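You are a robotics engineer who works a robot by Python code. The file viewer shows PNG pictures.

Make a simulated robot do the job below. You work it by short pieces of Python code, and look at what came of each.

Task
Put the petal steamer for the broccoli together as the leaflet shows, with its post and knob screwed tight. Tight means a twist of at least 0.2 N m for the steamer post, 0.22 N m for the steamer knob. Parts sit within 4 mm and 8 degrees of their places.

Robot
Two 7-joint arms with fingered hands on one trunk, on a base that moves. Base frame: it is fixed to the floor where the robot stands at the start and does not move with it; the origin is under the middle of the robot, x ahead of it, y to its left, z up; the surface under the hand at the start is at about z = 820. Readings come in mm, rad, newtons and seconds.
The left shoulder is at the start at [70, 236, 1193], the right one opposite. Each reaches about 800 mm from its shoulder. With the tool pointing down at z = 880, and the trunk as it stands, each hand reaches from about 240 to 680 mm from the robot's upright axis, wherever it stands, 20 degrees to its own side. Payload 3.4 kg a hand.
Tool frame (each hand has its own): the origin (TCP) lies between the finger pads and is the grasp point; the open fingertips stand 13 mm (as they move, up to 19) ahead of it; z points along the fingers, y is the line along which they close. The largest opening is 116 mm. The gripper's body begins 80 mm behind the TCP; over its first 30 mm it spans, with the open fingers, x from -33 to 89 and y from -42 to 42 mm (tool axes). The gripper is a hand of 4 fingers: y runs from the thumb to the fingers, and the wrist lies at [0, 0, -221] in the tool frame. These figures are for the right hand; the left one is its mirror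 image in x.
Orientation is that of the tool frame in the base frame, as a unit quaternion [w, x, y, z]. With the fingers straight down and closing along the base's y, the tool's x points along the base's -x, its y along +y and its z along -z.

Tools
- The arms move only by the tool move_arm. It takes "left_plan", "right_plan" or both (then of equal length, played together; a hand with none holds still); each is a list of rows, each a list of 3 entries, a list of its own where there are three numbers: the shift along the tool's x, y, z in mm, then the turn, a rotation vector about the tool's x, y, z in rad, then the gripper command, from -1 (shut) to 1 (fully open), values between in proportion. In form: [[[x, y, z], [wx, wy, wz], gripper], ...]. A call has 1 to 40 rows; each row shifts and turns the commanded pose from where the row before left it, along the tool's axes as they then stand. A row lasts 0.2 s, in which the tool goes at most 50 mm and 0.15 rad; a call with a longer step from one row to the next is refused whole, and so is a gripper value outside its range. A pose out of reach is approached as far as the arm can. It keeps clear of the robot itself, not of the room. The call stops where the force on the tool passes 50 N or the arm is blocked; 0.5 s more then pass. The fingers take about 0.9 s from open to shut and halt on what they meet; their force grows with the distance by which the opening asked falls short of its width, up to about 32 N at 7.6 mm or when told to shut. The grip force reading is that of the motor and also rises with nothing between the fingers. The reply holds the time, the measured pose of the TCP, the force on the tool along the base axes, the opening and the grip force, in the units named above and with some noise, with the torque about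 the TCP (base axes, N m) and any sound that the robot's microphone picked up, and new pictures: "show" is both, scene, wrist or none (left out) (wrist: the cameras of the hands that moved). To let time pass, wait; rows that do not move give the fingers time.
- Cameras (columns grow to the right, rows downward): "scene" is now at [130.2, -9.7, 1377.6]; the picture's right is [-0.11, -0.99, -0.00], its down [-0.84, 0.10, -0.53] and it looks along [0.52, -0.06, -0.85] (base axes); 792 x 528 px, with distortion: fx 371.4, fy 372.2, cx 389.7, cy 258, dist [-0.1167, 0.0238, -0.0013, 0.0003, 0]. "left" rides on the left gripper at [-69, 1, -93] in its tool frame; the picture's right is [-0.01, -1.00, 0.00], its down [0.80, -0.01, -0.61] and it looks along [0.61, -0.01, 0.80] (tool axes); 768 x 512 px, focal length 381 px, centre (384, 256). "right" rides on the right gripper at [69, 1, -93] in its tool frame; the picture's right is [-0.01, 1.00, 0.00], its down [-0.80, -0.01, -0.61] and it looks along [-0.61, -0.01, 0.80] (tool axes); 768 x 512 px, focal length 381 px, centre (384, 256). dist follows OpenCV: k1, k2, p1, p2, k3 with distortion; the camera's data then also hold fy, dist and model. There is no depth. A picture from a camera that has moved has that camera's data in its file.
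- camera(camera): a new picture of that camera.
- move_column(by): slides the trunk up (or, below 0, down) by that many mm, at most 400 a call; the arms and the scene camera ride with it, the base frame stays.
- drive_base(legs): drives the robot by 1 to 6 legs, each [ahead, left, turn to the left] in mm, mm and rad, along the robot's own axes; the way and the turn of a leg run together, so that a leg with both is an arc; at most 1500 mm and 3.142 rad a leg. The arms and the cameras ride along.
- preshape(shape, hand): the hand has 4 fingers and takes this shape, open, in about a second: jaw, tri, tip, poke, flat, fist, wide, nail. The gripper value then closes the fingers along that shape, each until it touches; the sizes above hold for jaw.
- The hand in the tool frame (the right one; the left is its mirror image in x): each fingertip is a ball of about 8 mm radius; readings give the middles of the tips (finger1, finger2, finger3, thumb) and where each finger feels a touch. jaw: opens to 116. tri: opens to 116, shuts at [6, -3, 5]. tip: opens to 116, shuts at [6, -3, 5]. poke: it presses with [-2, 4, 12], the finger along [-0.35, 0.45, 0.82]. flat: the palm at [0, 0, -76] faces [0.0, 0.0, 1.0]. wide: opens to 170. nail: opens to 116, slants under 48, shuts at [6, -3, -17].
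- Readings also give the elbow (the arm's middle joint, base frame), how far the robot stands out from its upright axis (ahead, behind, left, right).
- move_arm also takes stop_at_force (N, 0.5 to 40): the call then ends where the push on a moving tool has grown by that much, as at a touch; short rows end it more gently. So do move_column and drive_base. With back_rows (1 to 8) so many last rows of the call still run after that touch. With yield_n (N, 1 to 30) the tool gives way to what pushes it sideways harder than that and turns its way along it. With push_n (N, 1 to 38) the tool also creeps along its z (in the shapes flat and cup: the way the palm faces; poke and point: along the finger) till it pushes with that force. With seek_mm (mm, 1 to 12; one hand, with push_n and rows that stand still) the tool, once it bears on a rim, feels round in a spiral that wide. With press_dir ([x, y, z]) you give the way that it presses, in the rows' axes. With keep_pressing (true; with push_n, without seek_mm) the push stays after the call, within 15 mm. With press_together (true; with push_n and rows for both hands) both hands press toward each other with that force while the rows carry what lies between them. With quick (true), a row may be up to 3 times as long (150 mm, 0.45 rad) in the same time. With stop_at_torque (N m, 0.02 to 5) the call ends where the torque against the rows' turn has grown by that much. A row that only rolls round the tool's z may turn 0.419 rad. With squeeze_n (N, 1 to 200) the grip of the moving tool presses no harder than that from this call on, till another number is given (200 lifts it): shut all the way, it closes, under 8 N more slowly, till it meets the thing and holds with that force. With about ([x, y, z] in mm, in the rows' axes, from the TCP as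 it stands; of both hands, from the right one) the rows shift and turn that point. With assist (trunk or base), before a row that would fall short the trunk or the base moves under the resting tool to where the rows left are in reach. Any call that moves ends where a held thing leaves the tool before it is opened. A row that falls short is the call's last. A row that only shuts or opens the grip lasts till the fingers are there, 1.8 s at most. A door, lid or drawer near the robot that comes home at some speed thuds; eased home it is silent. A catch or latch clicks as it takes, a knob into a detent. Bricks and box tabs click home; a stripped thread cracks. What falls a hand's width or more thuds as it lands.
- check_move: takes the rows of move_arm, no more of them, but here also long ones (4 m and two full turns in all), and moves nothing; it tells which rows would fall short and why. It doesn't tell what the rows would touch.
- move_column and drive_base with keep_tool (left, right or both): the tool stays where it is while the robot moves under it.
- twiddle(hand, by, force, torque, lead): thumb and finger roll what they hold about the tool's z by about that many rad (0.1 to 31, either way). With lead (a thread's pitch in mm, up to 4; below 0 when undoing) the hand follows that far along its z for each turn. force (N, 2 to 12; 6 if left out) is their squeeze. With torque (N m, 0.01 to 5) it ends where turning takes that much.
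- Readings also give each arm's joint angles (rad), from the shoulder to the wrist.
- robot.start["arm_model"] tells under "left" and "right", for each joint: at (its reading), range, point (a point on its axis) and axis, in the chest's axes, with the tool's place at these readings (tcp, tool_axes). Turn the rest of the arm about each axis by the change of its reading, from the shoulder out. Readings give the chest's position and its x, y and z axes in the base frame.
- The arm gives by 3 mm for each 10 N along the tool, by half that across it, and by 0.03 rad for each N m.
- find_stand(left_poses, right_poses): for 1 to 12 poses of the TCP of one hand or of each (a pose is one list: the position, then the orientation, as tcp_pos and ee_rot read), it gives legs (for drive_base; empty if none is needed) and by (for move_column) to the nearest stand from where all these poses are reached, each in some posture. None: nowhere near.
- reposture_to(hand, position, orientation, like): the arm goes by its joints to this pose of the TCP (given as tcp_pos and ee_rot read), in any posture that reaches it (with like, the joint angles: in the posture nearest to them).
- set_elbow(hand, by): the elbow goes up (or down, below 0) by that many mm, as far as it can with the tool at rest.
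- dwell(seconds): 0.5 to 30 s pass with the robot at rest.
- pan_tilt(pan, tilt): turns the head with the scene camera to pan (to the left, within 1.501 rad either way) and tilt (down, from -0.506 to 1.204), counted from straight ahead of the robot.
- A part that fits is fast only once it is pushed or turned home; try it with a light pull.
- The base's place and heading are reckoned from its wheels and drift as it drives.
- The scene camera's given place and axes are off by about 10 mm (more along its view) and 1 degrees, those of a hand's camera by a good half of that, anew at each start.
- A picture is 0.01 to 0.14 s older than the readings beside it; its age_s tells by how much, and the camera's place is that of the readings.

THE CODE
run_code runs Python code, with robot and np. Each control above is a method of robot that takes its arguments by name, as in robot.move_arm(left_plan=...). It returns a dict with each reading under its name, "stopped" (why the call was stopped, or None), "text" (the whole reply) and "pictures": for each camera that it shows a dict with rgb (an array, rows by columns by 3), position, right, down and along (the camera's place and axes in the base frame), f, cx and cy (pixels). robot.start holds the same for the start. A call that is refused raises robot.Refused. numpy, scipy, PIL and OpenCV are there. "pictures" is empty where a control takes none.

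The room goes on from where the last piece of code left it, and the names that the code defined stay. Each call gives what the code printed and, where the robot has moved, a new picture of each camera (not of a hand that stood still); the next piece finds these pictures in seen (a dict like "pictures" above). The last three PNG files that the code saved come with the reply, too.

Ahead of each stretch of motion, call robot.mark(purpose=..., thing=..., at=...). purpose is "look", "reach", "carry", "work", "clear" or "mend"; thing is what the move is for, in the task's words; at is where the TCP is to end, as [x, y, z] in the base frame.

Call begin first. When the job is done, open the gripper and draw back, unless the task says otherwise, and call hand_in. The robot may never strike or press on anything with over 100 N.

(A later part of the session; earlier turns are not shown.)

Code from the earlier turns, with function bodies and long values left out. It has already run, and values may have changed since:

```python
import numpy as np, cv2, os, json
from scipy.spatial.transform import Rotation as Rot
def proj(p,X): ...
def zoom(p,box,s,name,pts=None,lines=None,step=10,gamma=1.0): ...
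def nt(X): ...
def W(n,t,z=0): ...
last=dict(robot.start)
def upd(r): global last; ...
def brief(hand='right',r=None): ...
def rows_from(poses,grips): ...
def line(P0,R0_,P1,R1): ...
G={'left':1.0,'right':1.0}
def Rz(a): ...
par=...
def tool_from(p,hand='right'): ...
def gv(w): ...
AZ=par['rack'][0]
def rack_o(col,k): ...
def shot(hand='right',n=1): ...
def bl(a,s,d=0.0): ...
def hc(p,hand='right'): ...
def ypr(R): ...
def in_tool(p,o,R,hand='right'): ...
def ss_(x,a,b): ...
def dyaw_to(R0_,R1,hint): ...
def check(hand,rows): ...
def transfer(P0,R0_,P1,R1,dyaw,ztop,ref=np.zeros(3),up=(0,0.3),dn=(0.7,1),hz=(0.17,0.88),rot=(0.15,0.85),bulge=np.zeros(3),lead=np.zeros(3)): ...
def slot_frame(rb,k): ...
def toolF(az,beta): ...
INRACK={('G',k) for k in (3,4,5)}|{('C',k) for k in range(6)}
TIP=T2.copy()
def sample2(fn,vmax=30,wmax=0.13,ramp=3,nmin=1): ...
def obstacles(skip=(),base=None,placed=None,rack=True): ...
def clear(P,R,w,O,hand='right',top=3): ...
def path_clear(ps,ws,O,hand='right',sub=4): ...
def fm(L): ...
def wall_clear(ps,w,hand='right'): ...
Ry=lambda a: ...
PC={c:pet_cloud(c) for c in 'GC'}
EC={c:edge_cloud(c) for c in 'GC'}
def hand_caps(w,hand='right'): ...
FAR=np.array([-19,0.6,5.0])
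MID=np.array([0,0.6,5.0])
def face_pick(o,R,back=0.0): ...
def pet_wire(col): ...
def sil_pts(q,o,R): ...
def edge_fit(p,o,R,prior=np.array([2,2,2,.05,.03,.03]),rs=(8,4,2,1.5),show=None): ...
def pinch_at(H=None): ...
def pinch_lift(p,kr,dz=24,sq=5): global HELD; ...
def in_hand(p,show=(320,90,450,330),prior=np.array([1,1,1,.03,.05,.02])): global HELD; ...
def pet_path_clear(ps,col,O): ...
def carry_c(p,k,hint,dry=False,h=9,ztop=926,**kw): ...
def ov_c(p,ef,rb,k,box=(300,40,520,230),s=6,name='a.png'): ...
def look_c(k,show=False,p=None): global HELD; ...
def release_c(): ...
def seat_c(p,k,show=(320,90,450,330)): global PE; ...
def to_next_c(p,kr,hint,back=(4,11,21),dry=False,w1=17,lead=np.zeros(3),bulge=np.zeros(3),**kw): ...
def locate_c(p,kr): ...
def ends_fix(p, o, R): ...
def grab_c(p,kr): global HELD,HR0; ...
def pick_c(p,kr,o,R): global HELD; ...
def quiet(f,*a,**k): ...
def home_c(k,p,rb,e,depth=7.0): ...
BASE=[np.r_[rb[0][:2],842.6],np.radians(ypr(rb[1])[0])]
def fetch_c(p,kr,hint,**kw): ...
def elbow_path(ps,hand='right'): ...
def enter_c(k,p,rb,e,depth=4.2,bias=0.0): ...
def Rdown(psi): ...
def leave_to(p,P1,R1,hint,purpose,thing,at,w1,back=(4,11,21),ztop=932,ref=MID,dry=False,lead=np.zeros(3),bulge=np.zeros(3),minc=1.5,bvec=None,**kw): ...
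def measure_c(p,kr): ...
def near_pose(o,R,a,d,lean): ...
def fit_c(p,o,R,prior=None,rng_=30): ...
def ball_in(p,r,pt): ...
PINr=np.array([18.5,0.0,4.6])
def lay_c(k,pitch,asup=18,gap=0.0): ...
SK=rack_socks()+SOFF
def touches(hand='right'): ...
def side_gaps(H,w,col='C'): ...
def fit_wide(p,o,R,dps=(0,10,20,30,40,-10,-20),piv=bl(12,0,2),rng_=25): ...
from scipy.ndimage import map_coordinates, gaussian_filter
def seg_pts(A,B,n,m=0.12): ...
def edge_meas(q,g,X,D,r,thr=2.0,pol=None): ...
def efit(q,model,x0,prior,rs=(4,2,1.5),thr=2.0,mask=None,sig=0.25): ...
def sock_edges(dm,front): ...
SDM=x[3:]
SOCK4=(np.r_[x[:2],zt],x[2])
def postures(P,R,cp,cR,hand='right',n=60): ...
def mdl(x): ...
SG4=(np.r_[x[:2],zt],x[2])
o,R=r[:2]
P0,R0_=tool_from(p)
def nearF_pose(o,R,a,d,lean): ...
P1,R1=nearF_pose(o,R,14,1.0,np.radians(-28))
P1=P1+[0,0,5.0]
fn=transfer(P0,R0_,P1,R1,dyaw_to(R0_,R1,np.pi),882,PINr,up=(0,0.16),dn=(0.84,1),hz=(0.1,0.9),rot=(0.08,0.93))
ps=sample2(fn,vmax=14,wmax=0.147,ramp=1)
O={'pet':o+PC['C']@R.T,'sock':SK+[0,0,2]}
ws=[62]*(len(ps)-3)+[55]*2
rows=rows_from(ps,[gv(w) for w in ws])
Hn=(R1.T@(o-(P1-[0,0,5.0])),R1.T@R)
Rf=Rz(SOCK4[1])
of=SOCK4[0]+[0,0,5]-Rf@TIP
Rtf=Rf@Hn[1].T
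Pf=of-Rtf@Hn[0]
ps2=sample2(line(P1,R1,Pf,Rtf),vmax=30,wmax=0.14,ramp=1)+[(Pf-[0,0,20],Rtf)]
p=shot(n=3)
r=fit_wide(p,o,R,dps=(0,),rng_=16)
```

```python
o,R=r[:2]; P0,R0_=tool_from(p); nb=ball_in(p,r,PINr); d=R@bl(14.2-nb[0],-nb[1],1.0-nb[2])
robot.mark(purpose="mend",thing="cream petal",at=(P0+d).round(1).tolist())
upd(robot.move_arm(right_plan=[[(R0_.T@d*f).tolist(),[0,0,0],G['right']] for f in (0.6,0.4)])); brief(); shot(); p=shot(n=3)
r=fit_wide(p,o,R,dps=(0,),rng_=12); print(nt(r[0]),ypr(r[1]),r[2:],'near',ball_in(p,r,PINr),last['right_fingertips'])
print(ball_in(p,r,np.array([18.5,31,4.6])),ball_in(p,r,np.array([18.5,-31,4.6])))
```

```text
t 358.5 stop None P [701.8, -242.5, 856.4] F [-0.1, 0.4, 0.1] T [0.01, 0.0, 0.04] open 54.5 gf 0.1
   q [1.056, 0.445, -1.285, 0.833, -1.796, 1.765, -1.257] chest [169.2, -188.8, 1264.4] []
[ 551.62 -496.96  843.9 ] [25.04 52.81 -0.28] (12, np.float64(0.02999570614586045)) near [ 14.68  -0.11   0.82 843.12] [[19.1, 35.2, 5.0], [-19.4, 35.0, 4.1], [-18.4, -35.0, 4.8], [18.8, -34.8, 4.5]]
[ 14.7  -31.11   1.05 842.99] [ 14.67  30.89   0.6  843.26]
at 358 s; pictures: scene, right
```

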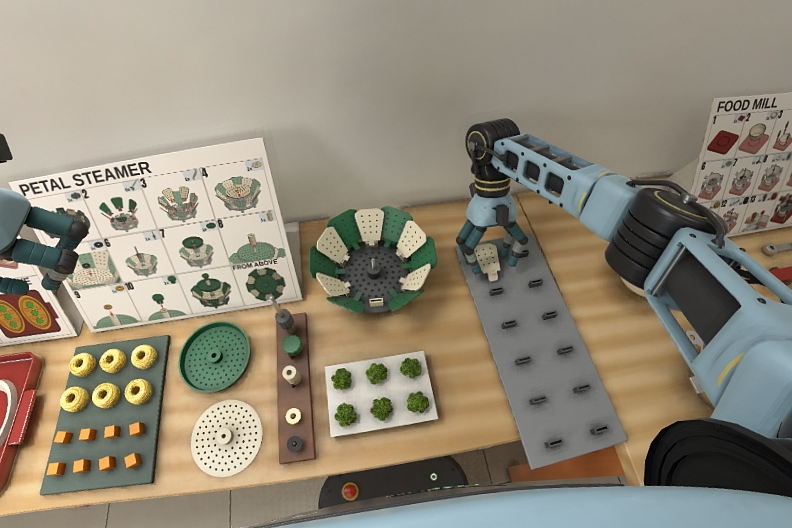

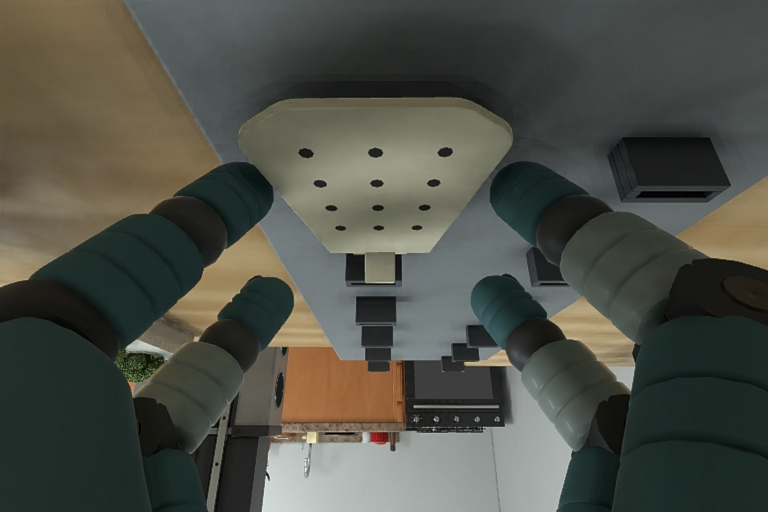

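```python
import cv2
g4=Rz(SOCK4[1]).T@(SG4[0]-SOCK4[0]); PITCH=par['rack'][15]; print(g4,PITCH)
RSK={('C',k):np.array([(k-4)*PITCH,0,0]) for k in range(6)}; RSK.update({('G',k):g4+[(k-4)*PITCH,0,0] for k in range(6)})
def occl(p,w,pet=None,grow=3):
    q=hc(p); P,Rt=tool_from(p); m=np.zeros(p['rgb'].shape[:2],np.uint8)
    for nm,A,B,r in hand_caps(w):
        if '.' not in nm: continue
        for s in np.linspace(0,1,8):
            X=P+Rt@(A+(B-A)*s); dep=(X-q['position'])@np.array(q['along'])
            if dep>15: u=proj(q,X[None])[0]; cv2.circle(m,(int(u[0]),int(u[1])),int((r+1.0)*381/dep*1.12+grow),1,-1)
    if pet is not None:
        uv=proj(q,pet[0]+np.r_[EC['C'],PC['C'],[TIP+[0,8,0],TIP-[0,8,0]]]@pet[1].T).astype(np.int32); mm=np.zeros_like(m); cv2.fillConvexPoly(mm,cv2.convexHull(uv),1); m|=cv2.dilate(mm,np.ones((2*grow+3,2*grow+3),np.uint8))
    return lambda uv:(m[np.clip(uv[:,1].astype(int),0,511),np.clip(uv[:,0].astype(int),0,767)]>0)|(uv[:,0]<4)|(uv[:,0]>763)|(uv[:,1]<4)|(uv[:,1]>507)
def top_edges():
    a,b,c,d,h=SDM; E=[((-a,-b,0),(-a,b,0),8),((a,-b,0),(a,b,0),8),((-c,-d,0),(-c,d,0),12),((c,-d,0),(c,d,0),12)]
    for s in (-1,1): E+=[((-a,s*b,0),(a,s*b,0),4),((-c,s*d,0),(c,s*d,0),3)]
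    S_=[seg_pts(*e,m=0.2) for e in E]; return np.concatenate([s[0] for s in S_]),np.concatenate([s[1] for s in S_])
def fit_socks(p,w,pet,o0,R0,use=(('C',5),('C',3),('G',5),('G',3),('G',4)),rs=(2,1.5,1.5),search=True,show=True):
    q=hc(p); X_,D_=top_edges(); X0=np.concatenate([X_+RSK[k] for k in use]); D0=np.concatenate([D_]*len(use)); mask=occl(p,w,pet)
    if search:
        g=gaussian_filter(p['rgb'].astype(float).mean(2),0.7); ys=np.linspace(-7,7,6)
        ins=np.concatenate([np.array([[0,y,0] for y in ys])+RSK[k] for k in use]); best=None
        ok=~mask(proj(q,o0+ins@R0.T)); ins=ins[ok]; S=lambda X:map_coordinates(g,proj(q,X).T[::-1],order=1,mode='nearest')
        for dx in np.arange(-5,5.1,.5):
            for dz in (-3,-1.5,0,1.5,3):
                c=o0+R0@np.array([dx,0,dz]); sc=(np.minimum(S(c+(ins+[2.7,0,0])@R0.T),S(c+(ins-[2.7,0,0])@R0.T))-S(c+ins@R0.T)).mean()
                if best is None or sc>best[0]: best=(sc,c)
        o0=best[1]; ends=np.concatenate([np.array([[0,s*8.3,0] for s in (-1,1)])+RSK[k] for k in use]); sg=np.tile([-1,1],len(use))[:,None]*np.array([0,2.2,0]); ok=~mask(proj(q,o0+ends@R0.T)); ends,sg=ends[ok],sg[ok]
        dys=np.arange(-5,5.1,.4); sc=[(S(o0+(ends+sg+[0,dy,0])@R0.T)-S(o0+(ends+[0,dy,0])@R0.T)).mean() for dy in dys]; o0=o0+R0[:,1]*dys[np.argmax(sc)]
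    def mdl(x):
        R_=Rot.from_rotvec(x[3:]).as_matrix()@R0; return o0+x[:3]+X0@R_.T,D0@R_.T
    x,n_,rms,uv=efit(q,mdl,np.zeros(6),np.array([2,2,2,.005,.005,.01]),rs=rs,mask=mask,thr=1.5)
    if show: zoom(p,(130,0,640,430),2.5,'a.png',gamma=0.6,pts=[u for u in proj(q,mdl(x)[0])[~mask(proj(q,mdl(x)[0]))]],step=50)
    return o0+x[:3],Rot.from_rotvec(x[3:]).as_matrix()@R0,n_,rms
o,R=r[:2]; P0,R0_=tool_from(p); Hn=in_tool(p,o,R)
c4=o+R@bl(13,0,2.4); c4=np.r_[SOCK4[0][:2],c4[2]]
Rf=Rz(SOCK4[1]); tip0=o+R@TIP; tip1=c4+[0,0,6]; rv=Rot.from_matrix(Rf@R.T).as_rotvec()
def fn(s):
    Rp=Rot.from_rotvec(rv*ss_(s,0.0,0.97)*0.8+rv*0.2*s).as_matrix()@R; X=tip0+(tip1-tip0)*ss_(s,0.25,1.0); X[2]=tip0[2]+(tip1[2]+1.5*np.sin(np.pi*s)-tip0[2])*np.sin(min(1,s/0.55)*np.pi/2)
    Rt=Rp@Hn[1].T; return X-Rp@TIP-Rt@Hn[0],Rt
ps=sample2(fn,vmax=20,wmax=0.14,ramp=1)
print([nt(P+Rt@Hn[0]+Rt@Hn[1]@TIP).round(1).tolist() for P,Rt in ps]); rowsT=rows_from(ps,[gv(38)]*len(ps)); t=check('right',rowsT); print(t)
if 'fall short' not in t:
    robot.mark(purpose="mend",thing="cream petal",at=(ps[-1][0]-[0,0,21]).round(1).tolist()); G['right']=gv(38)
    upd(robot.move_arm(right_plan=[[[0,0,0],[0,0,0],G['right']]]*2,squeeze_n=1.3)); brief(); tc=touches()
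    if tc[0] is not None and tc[3] is not None and abs(tc[0][2]-4.6)<3 and abs(tc[3][2]-4.6)<3:
        upd(robot.move_arm(right_plan=rowsT)); brief()
    p=shot(n=2); t_look=last['t']
```

```text
[ -0.24 -79.57   0.  ] 67.89128471993791
[[519.5, -498.3, 832.4], [519.5, -498.3, 838.2], [519.4, -498.3, 843.9], [517.4, -498.1, 847.1], [513.7, -497.6, 848.8], [509.1, -497.1, 849.0], [503.8, -496.5, 848.8], [498.0, -495.8, 848.3], [495.1, -495.5, 847.5]]
every row is in reach
right fingertips at the last pose, as now bent (base frame): [[682.0, -287.0, 892.0], [651.0, -302.0, 877.0], [622.0, -238.0, 876.0], [653.0, -223.0, 892.0]]
t 359.2 stop None P [701.8, -242.3, 856.3] F [-0.2, -0.1, -0.6] T [-0.02, 0.0, 0.0] open 43.9 gf 1.1
   q [1.056, 0.445, -1.285, 0.834, -1.796, 1.765, -1.255] chest [169.2, -188.9, 1264.4] ['right_touch: [[20.4, 25.8, 3.2], -, -, [20.0, -23.9, 4.3]]']
t 361.4 stop None P [649.4, -261.5, 888.7] F [-0.2, 0.4, -0.4] T [-0.02, -0.02, -0.02] open 43.9 gf 1.4
   q [0.654, 1.237, -1.229, 2.217, -2.515, 1.094, -0.473] chest [168.8, -190.4, 1264.2] ['right_touch: [[20.6, 26.6, 4.0], -, -, [20.3, -23.5, 3.8]]']
at 361 s; pictures: scene, right
```

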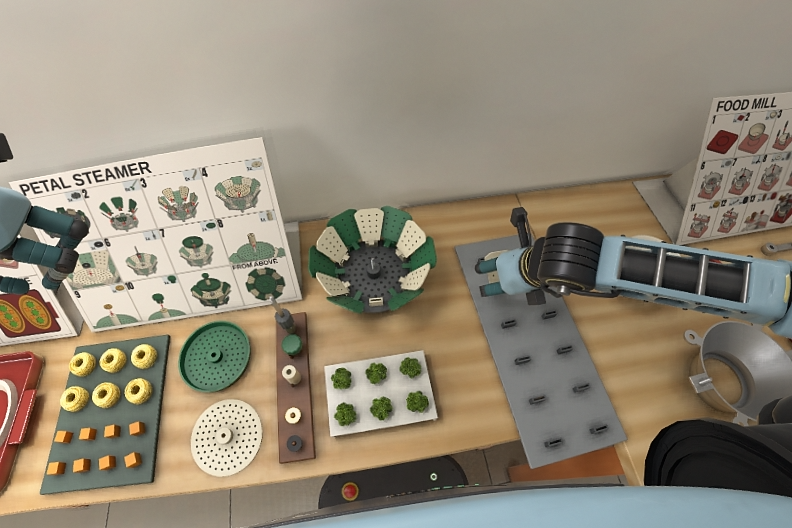

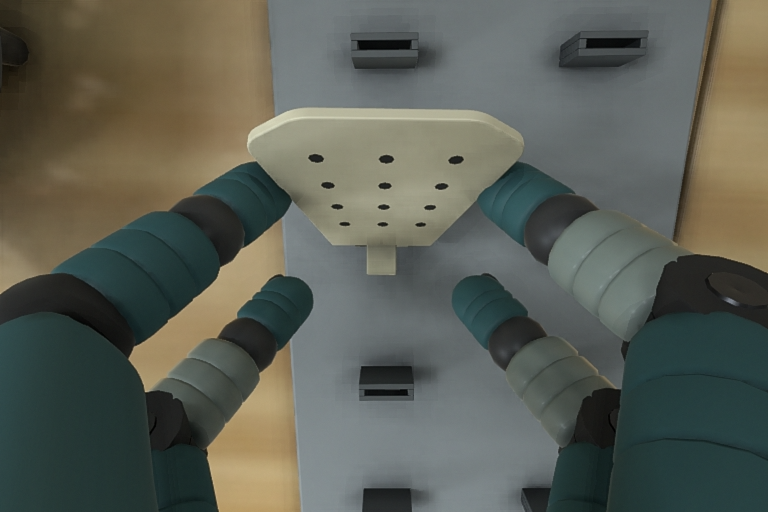

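```python
HELD=(Hn[0].copy(),Hn[1].copy()); RKP=(c4.copy(),Rz(SOCK4[1]))
def look_r(p,search=False,show=False):
    global HELD,RKP
    P,Rt=tool_from(p); r=fit_wide(p,P+Rt@HELD[0],Rt@HELD[1],dps=(0,-5,5,-10),rng_=14); HELD=in_tool(p,*r[:2])
    s=fit_socks(p,42,r,RKP[0],Rz(SOCK4[1]),search=search,show=show); RKP=s[:2]
    e=s[1].T@(r[0]+r[1]@TIP-s[0]); print('tip-slot',e,'ypr',ypr(s[1].T@r[1]),'near',ball_in(p,r,PINr)[:3],'n',r[2],s[2],round(s[3],2),nt(s[0]),ypr(s[1])); return r,s,e
r,s,e=look_r(p,search=True,show=True)
```

```text
tip-slot [2.23 1.65 3.24] ypr [-1.17 -4.82  2.2 ] near [14.73  1.55  0.81] n 12 162 0.34 [ 496.47 -494.71  843.01] [24.5   0.04 -0.46]
at 361 s; pictures: a.png
```

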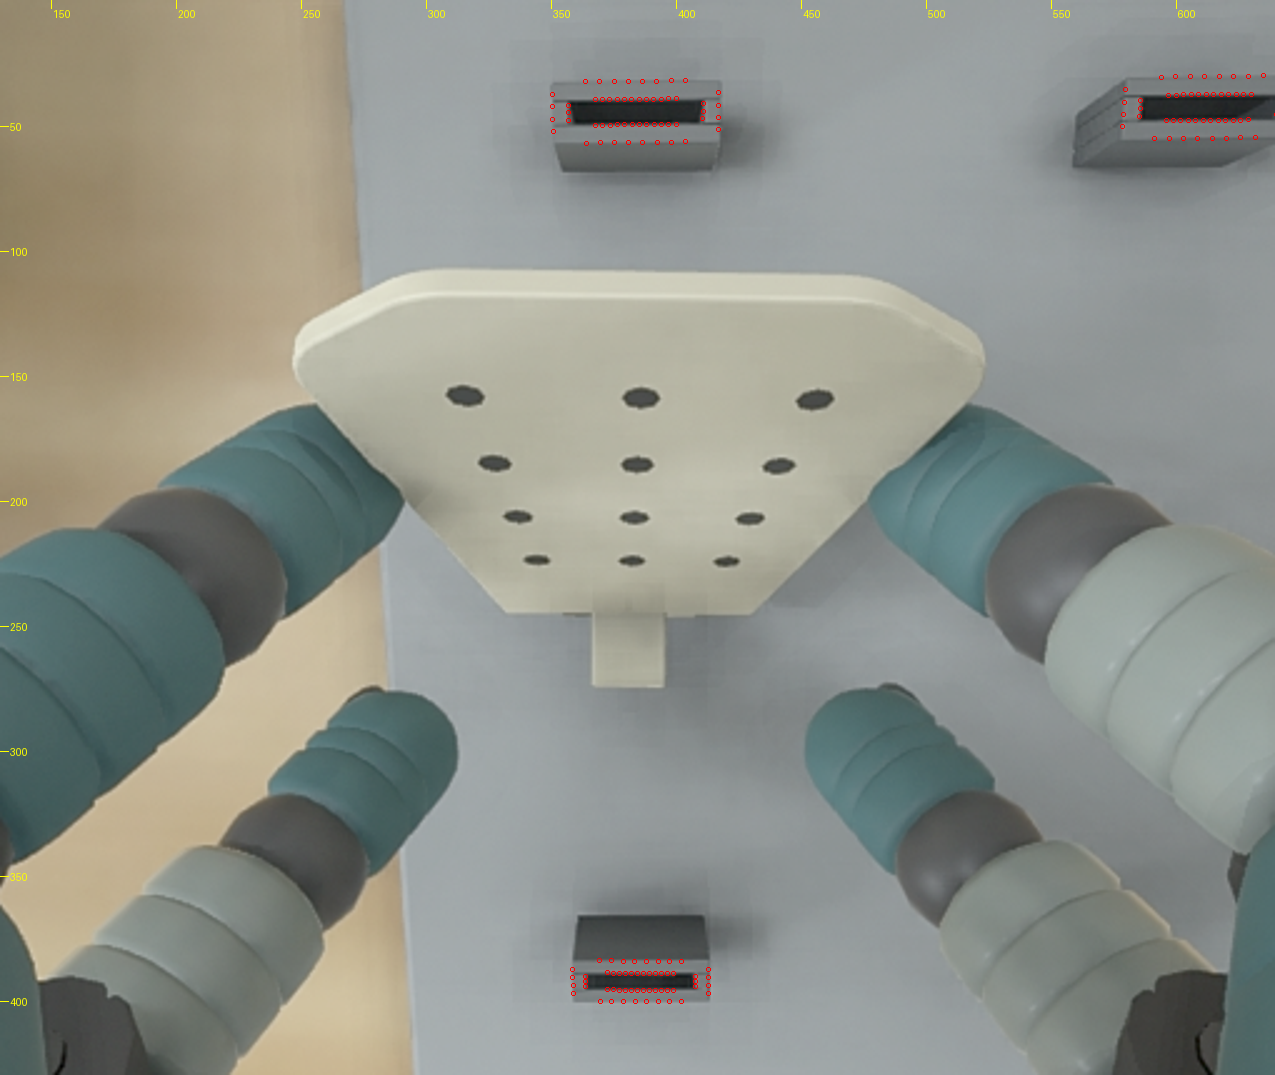

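```python
def goto_tip(p,r,s,pts,pitch=0.5,fixrot=True):
    P0,R0_=tool_from(p); H=in_tool(p,*r[:2]); Rp=s[1]@Ry(np.radians(pitch)) if fixrot else r[1]; ps=[(P0,R0_)]; tip0=r[0]+r[1]@TIP
    rv=Rot.from_matrix(Rp@r[1].T).as_rotvec(); n=len(pts)
    for i,x in enumerate(pts):
        Ri=Rot.from_rotvec(rv*min(1,(i+1)/min(n,2))).as_matrix()@r[1]; Rt=Ri@H[1].T; ps.append((s[0]+s[1]@np.array(x,float)-Ri@TIP-Rt@H[0],Rt))
    upd(robot.move_arm(right_plan=rows_from(ps,[G['right']]*len(ps)))); brief(); return shot(n=2)
p=goto_tip(p,r,s,[(1.1,0.8,3.2),(0,0,2.6)]); r,s,e=look_r(p)
```

```text
t 362.4 stop None P [652.0, -262.1, 888.8] F [0.3, -0.7, -0.3] T [0.01, -0.04, -0.01] open 43.9 gf 1.1
   q [0.707, 1.187, -1.22, 2.164, -2.395, 1.189, -0.574] chest [168.6, -190.5, 1264.2] ['right_touch: [[19.9, 26.0, 3.9], -, -, [20.2, -24.6, 4.5]]']
tip-slot [ 0.93 -3.68  2.84] ypr [ 0.13 -0.28  0.26] near [14.77  1.56  0.75] n 12 141 0.34 [ 496.81 -494.11  843.66] [24.51  0.06 -0.65]
at 362 s; pictures: scene, right
```

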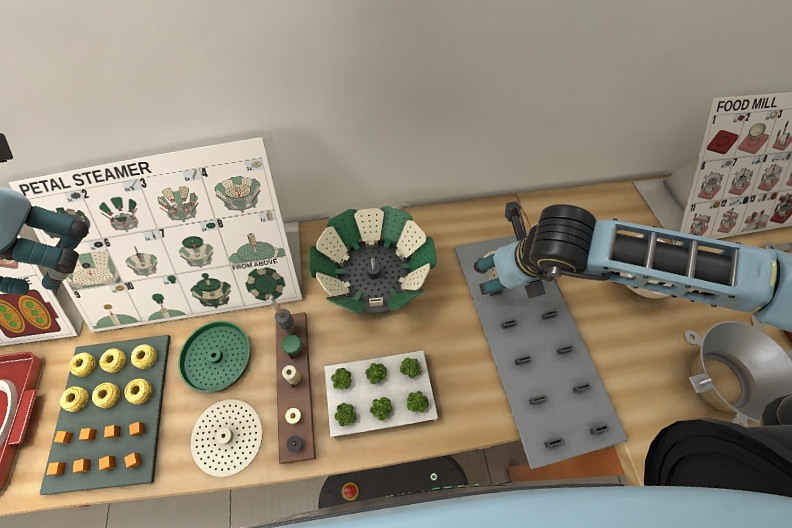

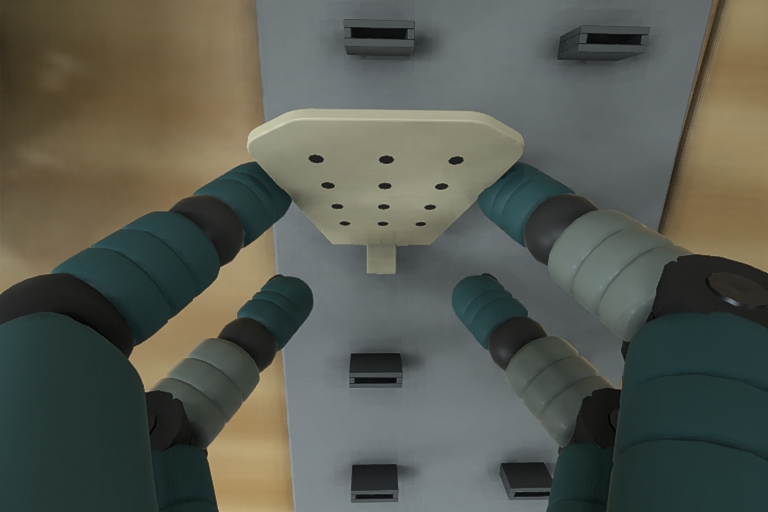

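```python
p=goto_tip(p,r,s,[(0.2,-0.9,2.0)],fixrot=False); r,s,e=look_r(p)
if abs(e[0])<0.9 and abs(e[1])<1.4:
    c=e[:2]*0.5; p=goto_tip(p,r,s,[(*c,0.5),(*c,-1.5),(*c*0.5,-3.8)],fixrot=False); r,s,e=look_r(p)
```

```text
t 363.1 stop None P [650.4, -259.4, 887.2] F [-1.1, 0.3, 1.0] T [-0.03, -0.02, -0.01] open 43.9 gf 1.5
   q [0.705, 1.178, -1.223, 2.164, -2.402, 1.194, -0.565] chest [168.6, -190.4, 1264.2] ['right_touch: [[20.2, 26.2, 3.7], -, -, [20.5, -23.4, 4.0]]']
tip-slot [0.46 1.11 2.05] ypr [ 0.08 -0.52  0.36] near [14.76  1.56  0.74] n 12 162 0.27 [ 496.61 -494.29  844.1 ] [24.49  0.22 -0.67]
t 364.1 stop None P [650.5, -262.0, 880.7] F [-0.1, 0.0, 0.3] T [-0.01, -0.01, 0.02] open 43.9 gf 0.9
   q [0.695, 1.178, -1.229, 2.152, -2.414, 1.178, -0.567] chest [168.7, -190.4, 1264.2] ['right_touch: [[20.0, 25.8, 4.2], -, -, [19.2, -23.9, 4.5]]']
tip-slot [-1.92 -2.51 -5.15] ypr [-0.11 -0.79 -0.56] near [14.77  1.56  0.75] n 12 101 0.39 [ 497.62 -494.14  844.44] [24.61  0.74  0.22]
at 364 s; pictures: scene, right
```

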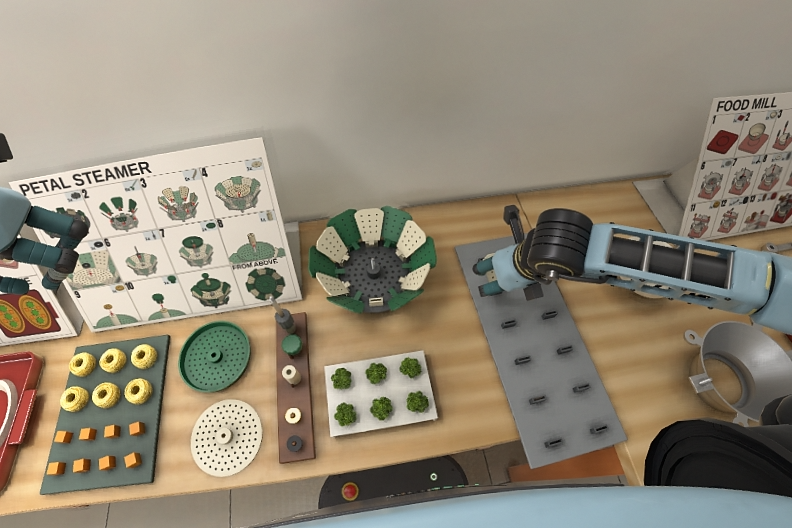

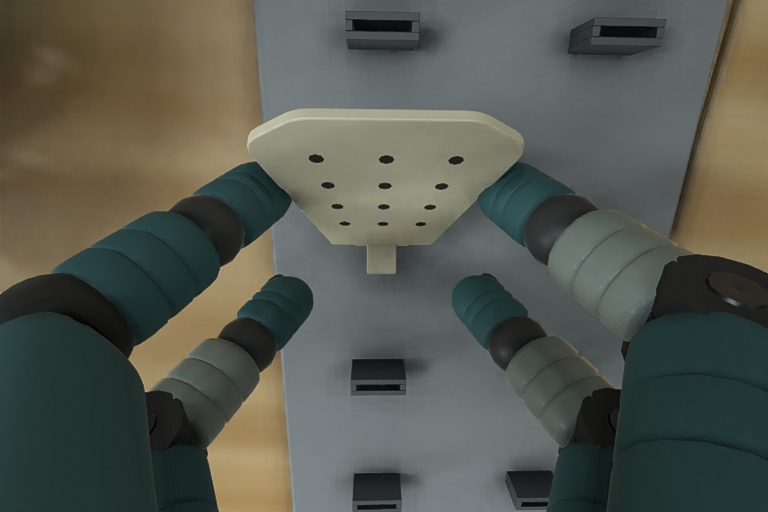

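```python
RKP=(np.r_[W(496.6,-494.3,844.0)],Rz(SOCK4[1])); r,s,e=look_r(p,search=True,show=True)
```

```text
tip-slot [ 0.14 -0.42 -3.36] ypr [ 0.01  0.12 -0.01] near [14.77  1.56  0.75] n 12 162 0.26 [ 495.55 -496.25  842.65] [24.48 -0.17 -0.33]
at 364 s; pictures: a.png
```

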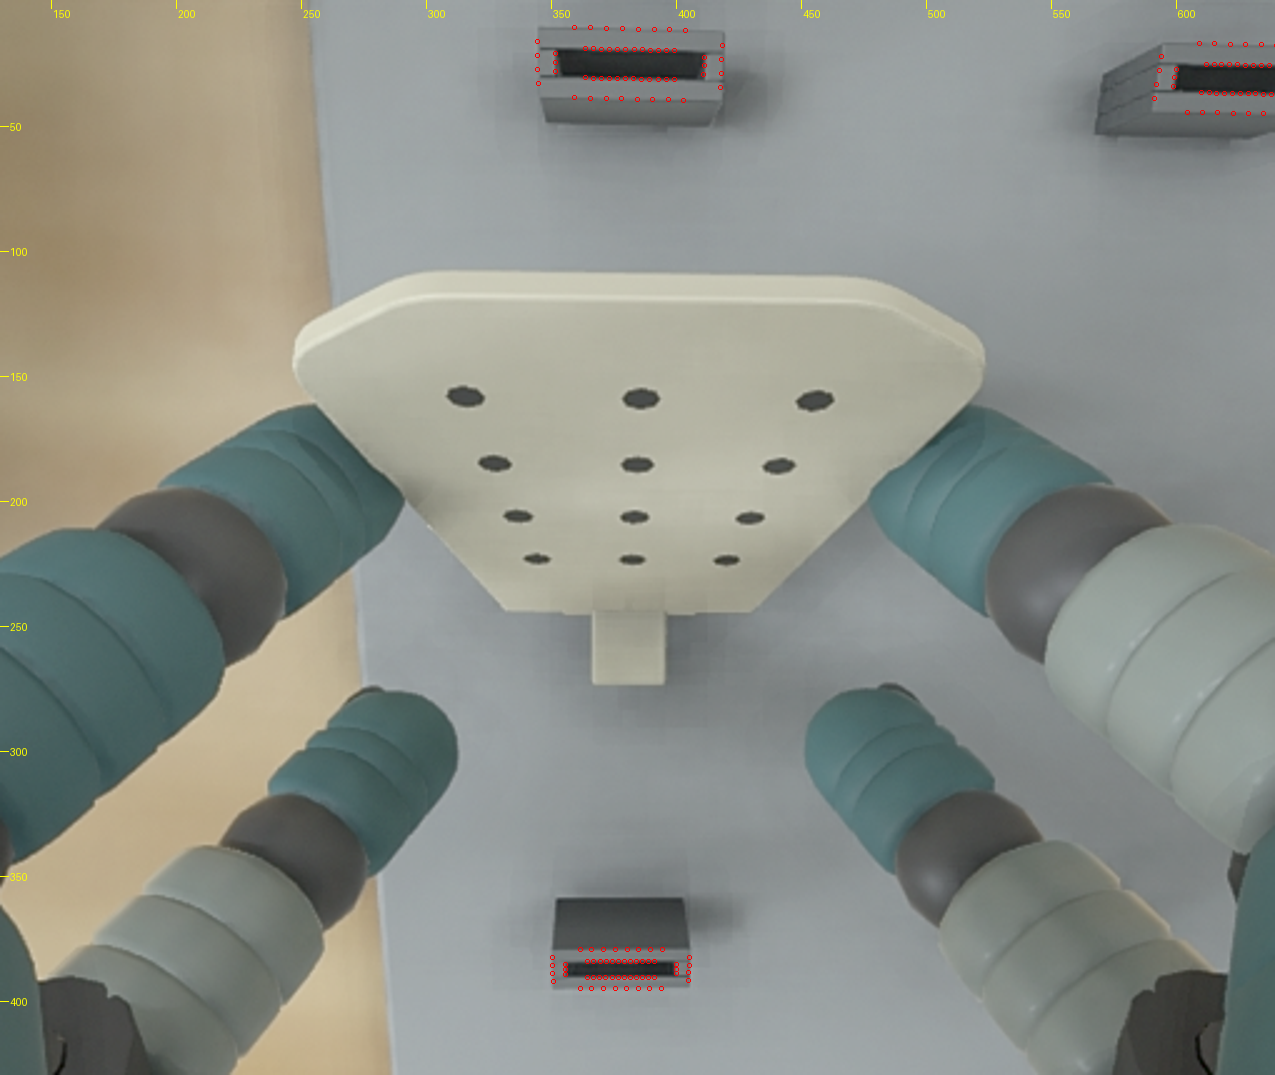

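```python
P0,R0_=tool_from(p); dn=(R0_.T@np.array([0,0,-3.5])).tolist()
rows=[[dn,[0,0,0],G['right']]]*3+[[[0,0,0],[0,0,0],G['right']]]; G['right']=gv(62); rows+=[[[0,0,0],[0,0,0],G['right']]]
upd(robot.move_arm(right_plan=rows)); brief(); shot(); p=shot(n=3); r,s,e=look_r(p,search=True)
```

```text
t 365.8 stop None P [650.0, -261.8, 869.7] F [0.0, 0.0, 0.2] T [-0.01, -0.02, 0.01] open 62.2 gf 0.1
   q [0.677, 1.166, -1.239, 2.129, -2.438, 1.155, -0.564] chest [168.7, -190.4, 1264.2] []
tip-slot [ -0.31  -0.28 -15.81] ypr [-0.04 -0.3   0.52] near [15.07  1.26  0.06] n 12 136 0.28 [ 496.66 -495.7   842.93] [24.52 -0.03 -0.44]
at 366 s; pictures: scene, right
```

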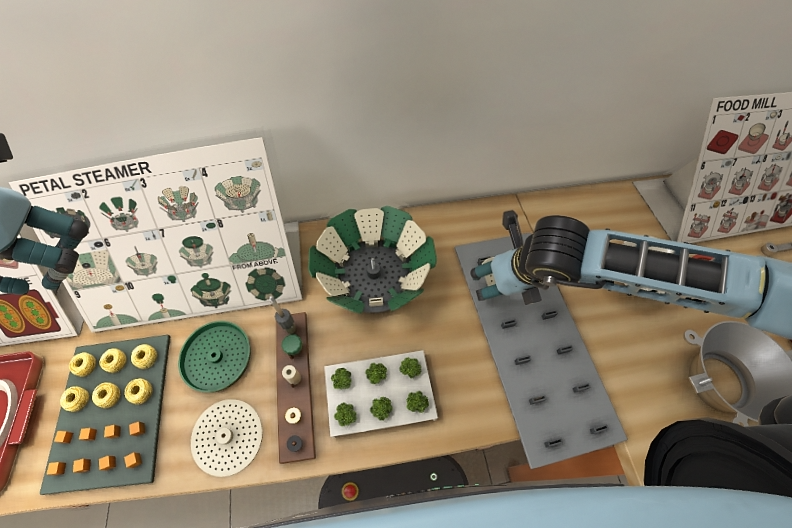

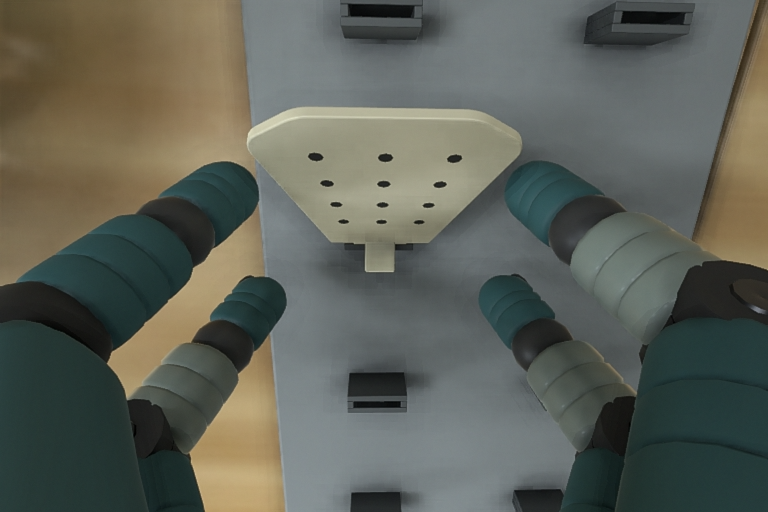

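```python
INRACK.add(('C',4)); print(r[0]-rack_o('C',4)); P1,R1=face_pick(rack_o('C',4)+np.array([2.3,-1.0,0]),Rz(AZ)); Ph=P1-19*R1[:,2]+[0,0,2]
KW=dict(back=(6,18),ztop=925,up=(0,0.3),dn=(0.8,1),hz=(0.25,0.95),rot=(0.12,0.92))
leave_to(p,Ph,R1,-1.57,"reach","cream petal",P1,17,dry=True,**KW)
```

```text
[2.43 0.47 0.45]
17 rows [(10.8, 'C4', 'f1.tip', 0.0), (55.7, 'P10', 'f3.prox', 8.0), (66.1, 'P9', 'f3.prox', 7.5), (74.7, 'P11', 'f3.prox', 10.5), (84.7, 'P8', 'th.prox', 0.0)] wall 15.3
every row is in reach
right fingertips at the last pose, as now bent (base frame): [[667.0, -276.0, 931.0], [651.0, -242.0, 931.0], [710.0, -215.0, 887.0], [726.0, -249.0, 887.0]]
at 366 s; pictures: scene
```

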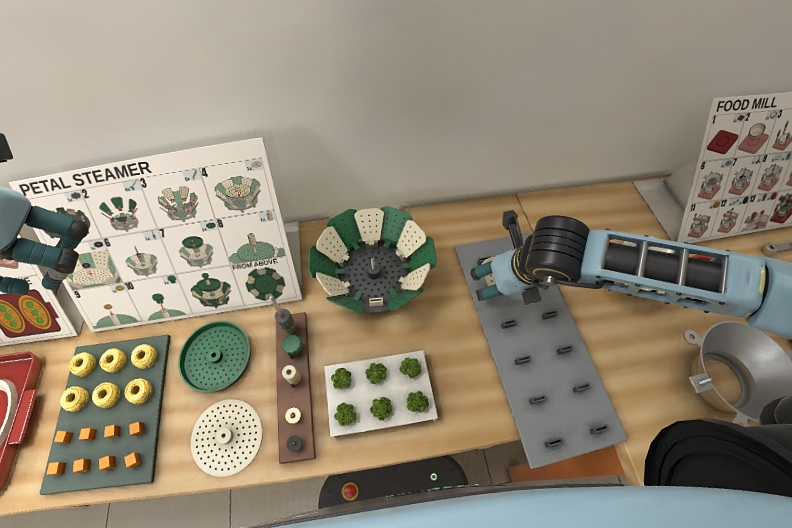

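```python
def leave_to(p,P1,R1,hint,purpose,thing,at,w1,back=(4,11,21),ztop=932,ref=MID,dry=False,lead=np.zeros(3),bulge=np.zeros(3),minc=1.5,bvec=None,hold=1,hand='right',O=None,vmax=38,**kw):
    P0,R0_=tool_from(p,hand); bvec=-R0_[:,2]+[0,0,0.25] if bvec is None else bvec
    pre=[(P0,R0_)]+[(P0+d*bvec,R0_) for d in back]
    fn=transfer(pre[-1][0],R0_,P1,R1,dyaw_to(R0_,R1,hint),ztop,ref,lead=lead,bulge=bulge,**{**dict(up=(0,0.2),dn=(0.6,1),hz=(0.02,0.7),rot=(0.02,0.7)),**kw})
    ps=pre+sample2(fn,vmax=vmax,wmax=0.145,ramp=1)[1:]; w0=(G[hand]+1)*58; n=len(ps)-1; k=len(back)+hold; ws=[w0]*k+[w1]*(n-k)
    rows=rows_from(ps,[gv(w) for w in ws]); pc=fm(path_clear(ps[len(back):],ws[len(back):],O or obstacles(),hand,sub=2)); wc=wall_clear(ps,w1,hand); print(n,'rows',pc,'wall',wc); t=check(hand,rows)
    if dry or 'fall short' in t or wc<8 or (pc and pc[0][0]<minc): print(t); return None
    robot.mark(purpose=purpose,thing=thing,at=np.round(at,1).tolist()); G[hand]=gv(w1)
    upd(robot.move_arm(**{hand+'_plan':rows})); brief(hand); shot(hand); return shot(hand,n=3)
p_=leave_to(p,Ph,R1,-1.57,"reach","cream petal",P1,17,hold=5,**KW)
if p_ is not None:
    p=p_; o_,R_,ok=measure_c(p,4); print(ok)
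```

```text
17 rows [(10.8, 'C4', 'f1.tip', 0.0), (55.7, 'P10', 'f3.prox', 8.0), (66.1, 'P9', 'f3.prox', 7.5), (74.7, 'P11', 'f3.prox', 10.5), (82.2, 'P8', 'f3.prox', 5.0)] wall 15.3
t 369.8 stop None P [691.8, -244.1, 915.4] F [-0.4, -0.3, 0.6] T [-0.01, 0.01, 0.0] open 15.4 gf 0.0
   q [1.236, 0.483, -1.518, 0.892, -1.518, 1.869, 0.386] chest [169.5, -190.1, 1263.6] []
   ends fix [ 1.5  -0.32]
petal [-1.03  0.72 -4.86] [24.62  0.22 -0.06] (80, 0.2705713879533918) [65.41 -0.85 -4.69]
True
at 370 s; pictures: scene, right
```

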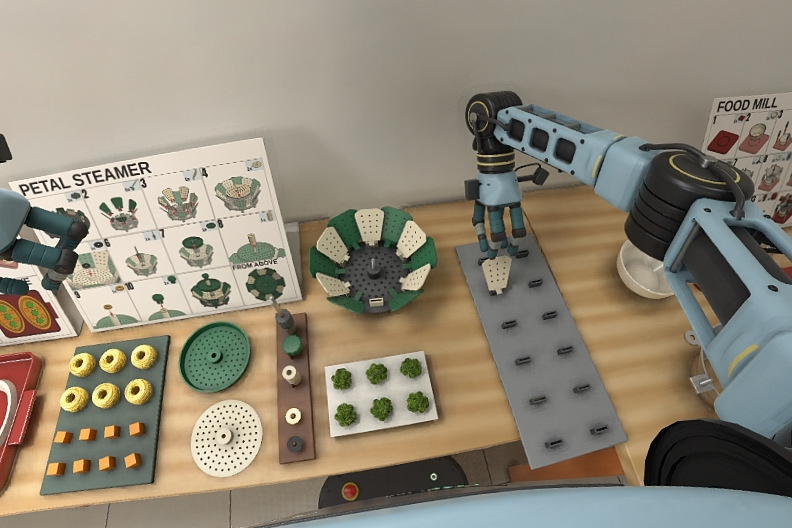

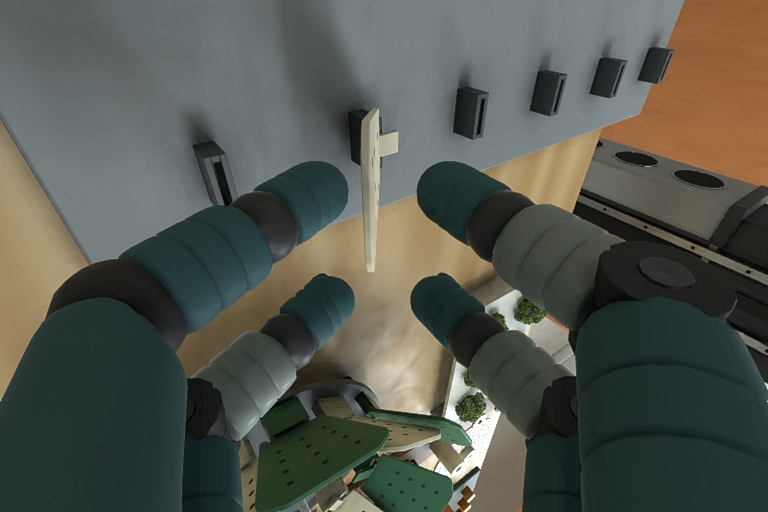

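```python
o=rack_o('C',4)+[1.5,0,0]; R=Rz(AZ)
ef=edge_fit(p,o,R,prior=np.array([.7,2,3,.005,.01,.01]),rs=(12,5,2,1.5)); print(ef[0]-rack_o('C',4),ef[2:],pinch_at(in_tool(p,*ef[:2])))
o2,R2_=ends_fix(p,*ef[:2]); ef=edge_fit(p,o2,R2_,prior=np.array([.7,1,1,.005,.01,.01]),show=(320,90,450,300)); print(ef[0]-rack_o('C',4),ef[2:],pinch_at(in_tool(p,*ef[:2])))
```

```text
[-12.1    2.33 -18.07] (78, 0.3458356484681141) [81.39 -7.41 -7.48]
   ends fix [ 9.63 -4.71]
[ -5.32   1.31 -10.11] (81, 0.3656321984937245) [71.73 -3.68 -5.55]
at 370 s; pictures: a.png
```

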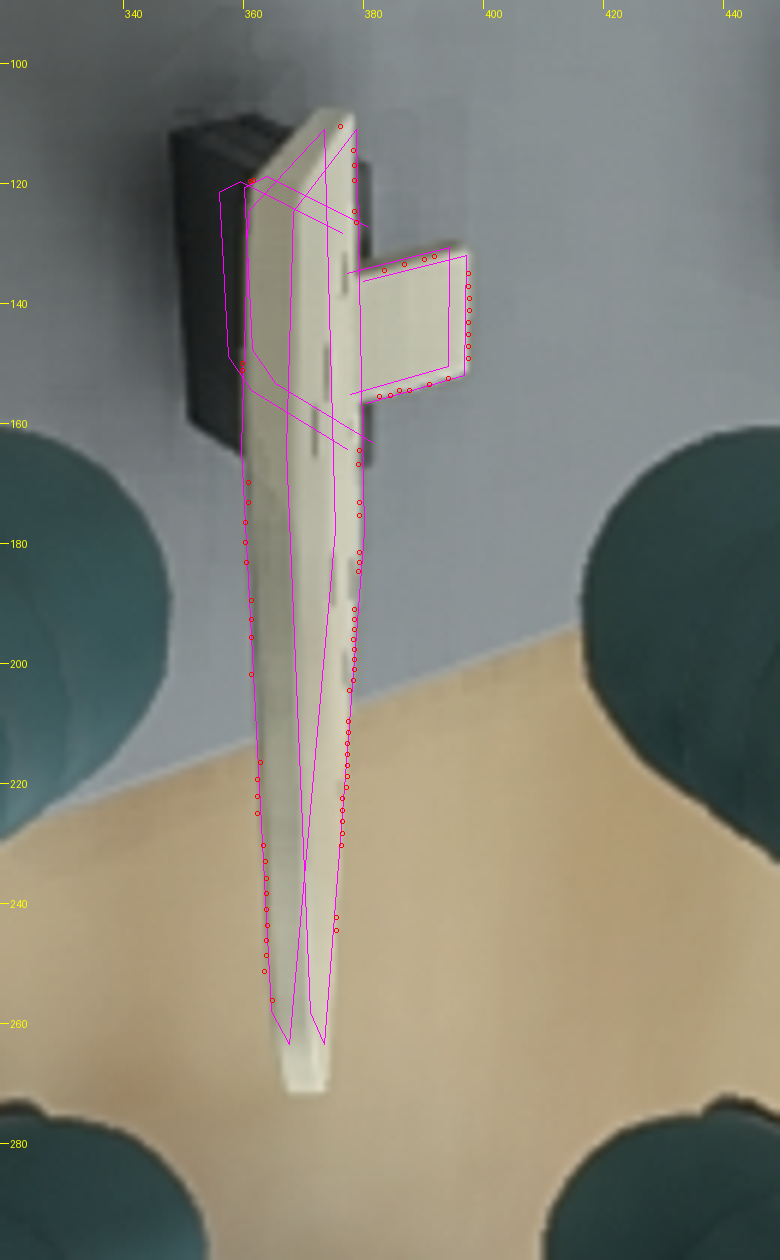

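```python
s=fit_socks(p,16,(o,R),W(496.0,-495.7,842.5),Rz(SOCK4[1]),use=(('C',5),('C',3),('C',2),('C',1)),search=True,rs=(3,2,1.5)); print(nt(s[0]),ypr(s[1]),s[2:])
o_=s[0]+s[1]@(np.array([-0.3,-0.28,-15.8])-TIP); R_=s[1]; print(o_-rack_o('C',4),pinch_at(in_tool(p,o_,R_)))
o2,_=ends_fix(p,o_,R_); q=hc(p); zoom(p,(320,90,450,300),5,'b.png',lines=[proj(q,o_+w_@R_.T) for w_ in pet_wire('C')])
```

```text
[ 495.6  -496.21  840.9 ] [24.64 -0.08  0.11] (191, 0.35008726022439346)
[ 1.73 -0.2  -1.62] [61.56  1.28 -4.11]
   ends fix [-3.49  2.13]
at 370 s; pictures: a.png, b.png
```

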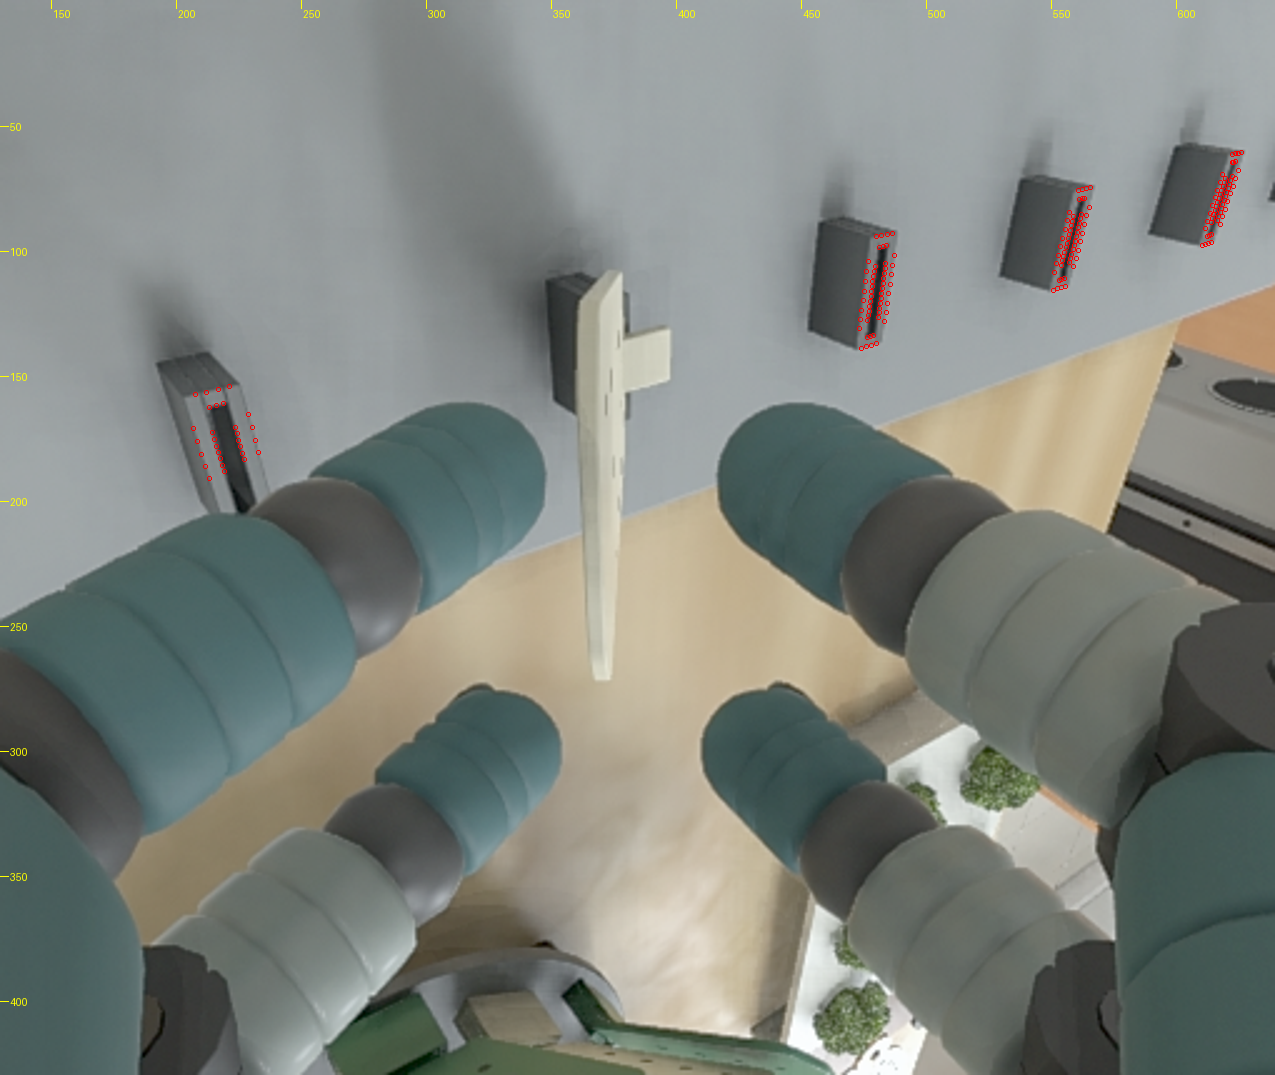

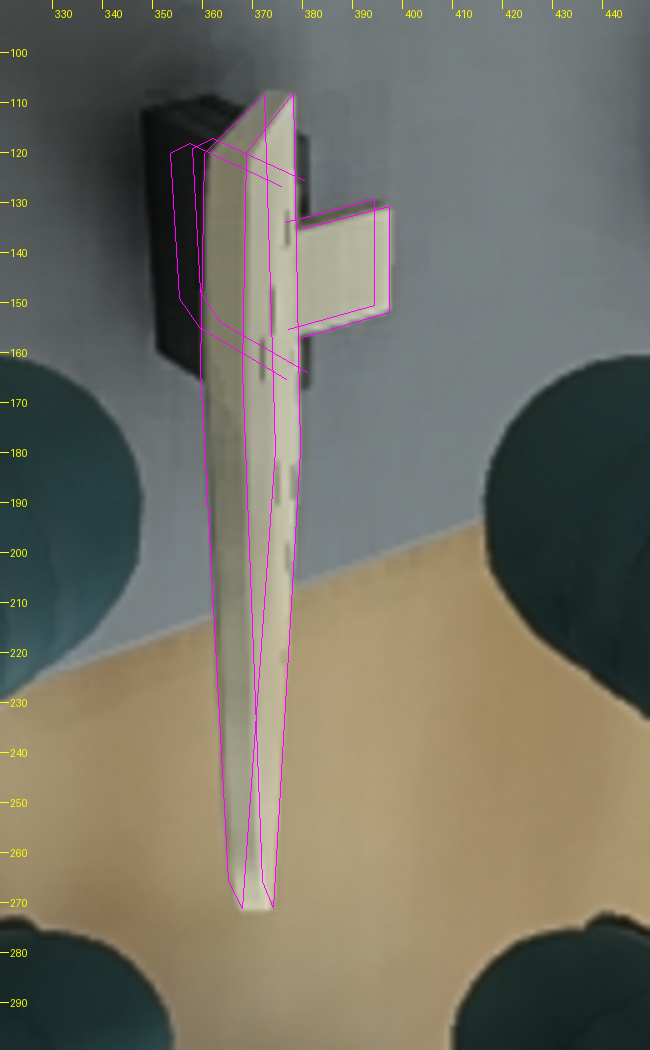

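```python
p,ok=pick_c(p,4,o_,Rz(np.radians(ypr(R_)[0]))); print(ok)
KW7=dict(dn=(0.8,1),hz=(0.12,0.85),rot=(0.07,0.83))
if ok: carry_c(p,7,3.02,dry=True,**KW7)
```

```text
t 371.1 stop None P [681.9, -248.9, 893.1] F [-0.3, 0.2, -0.8] T [-0.01, 0.01, 0.02] open 15.4 gf 0.0
   q [1.196, 0.508, -1.527, 0.934, -1.527, 1.824, 0.4] chest [169.5, -190.1, 1263.6] []
   ends fix [0.2  0.09]
pinch a,s,d [37.55  0.42 -0.37]
t 373.2 stop None P [680.9, -250.7, 918.1] F [-0.5, -0.1, 0.7] T [-0.01, -0.02, 0.02] open 0.3 gf 5.0
   q [1.229, 0.55, -1.511, 1.012, -1.51, 1.864, 0.442] chest [169.5, -190.2, 1263.6] ['right_touch: [[19.0, 1.9, 5.1], [-17.8, 2.0, 4.1], [-19.4, -1.0, 5.6], [18.9, 0.4, 5.2]]']
in hand: pinch [37.03 -0.17  2.09] rot [-0.72 -0.17 -1.29] tip [-0.17 -8.91 74.24] ypr [23.63 -2.62 -1.06] (74, 0.3306219908338505)
   ends fix [ 0.06 -0.54]
in hand: pinch [36.95 -0.54  2.11] rot [-1.07 -0.18 -1.09] tip [-0.06 -8.9  74.16] ypr [23.83 -2.63 -1.42] (73, 0.23059061950046458)
True
26 rows
every row is in reach
right fingertips at the last pose, as now bent (base frame): [[541.0, -40.0, 936.0], [553.0, -76.0, 936.0], [541.0, -80.0, 929.0], [530.0, -44.0, 928.0]]
[(12.2, 'P6', 'th.tip', 26.0), (13.2, 'P8', 'f3.tip', 26.0), (52.0, 'P5', 'f1.nail', 26.0), (53.3, 'P9', 'f2.nail', 26.0), (65.0, 'sock', 'th.nail', 26.0)] [(9.1, 'sock', 26), (14.5, 'P6', 26), (14.5, 'P8', 26), (15.0, 'P9', 17)] wall 27.9
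every row is in reach
right fingertips at the last pose, as now bent (base frame): [[541.0, -40.0, 918.0], [553.0, -76.0, 918.0], [541.0, -80.0, 911.0], [530.0, -44.0, 910.0]]
at 373 s; pictures: scene, right, a.png
```

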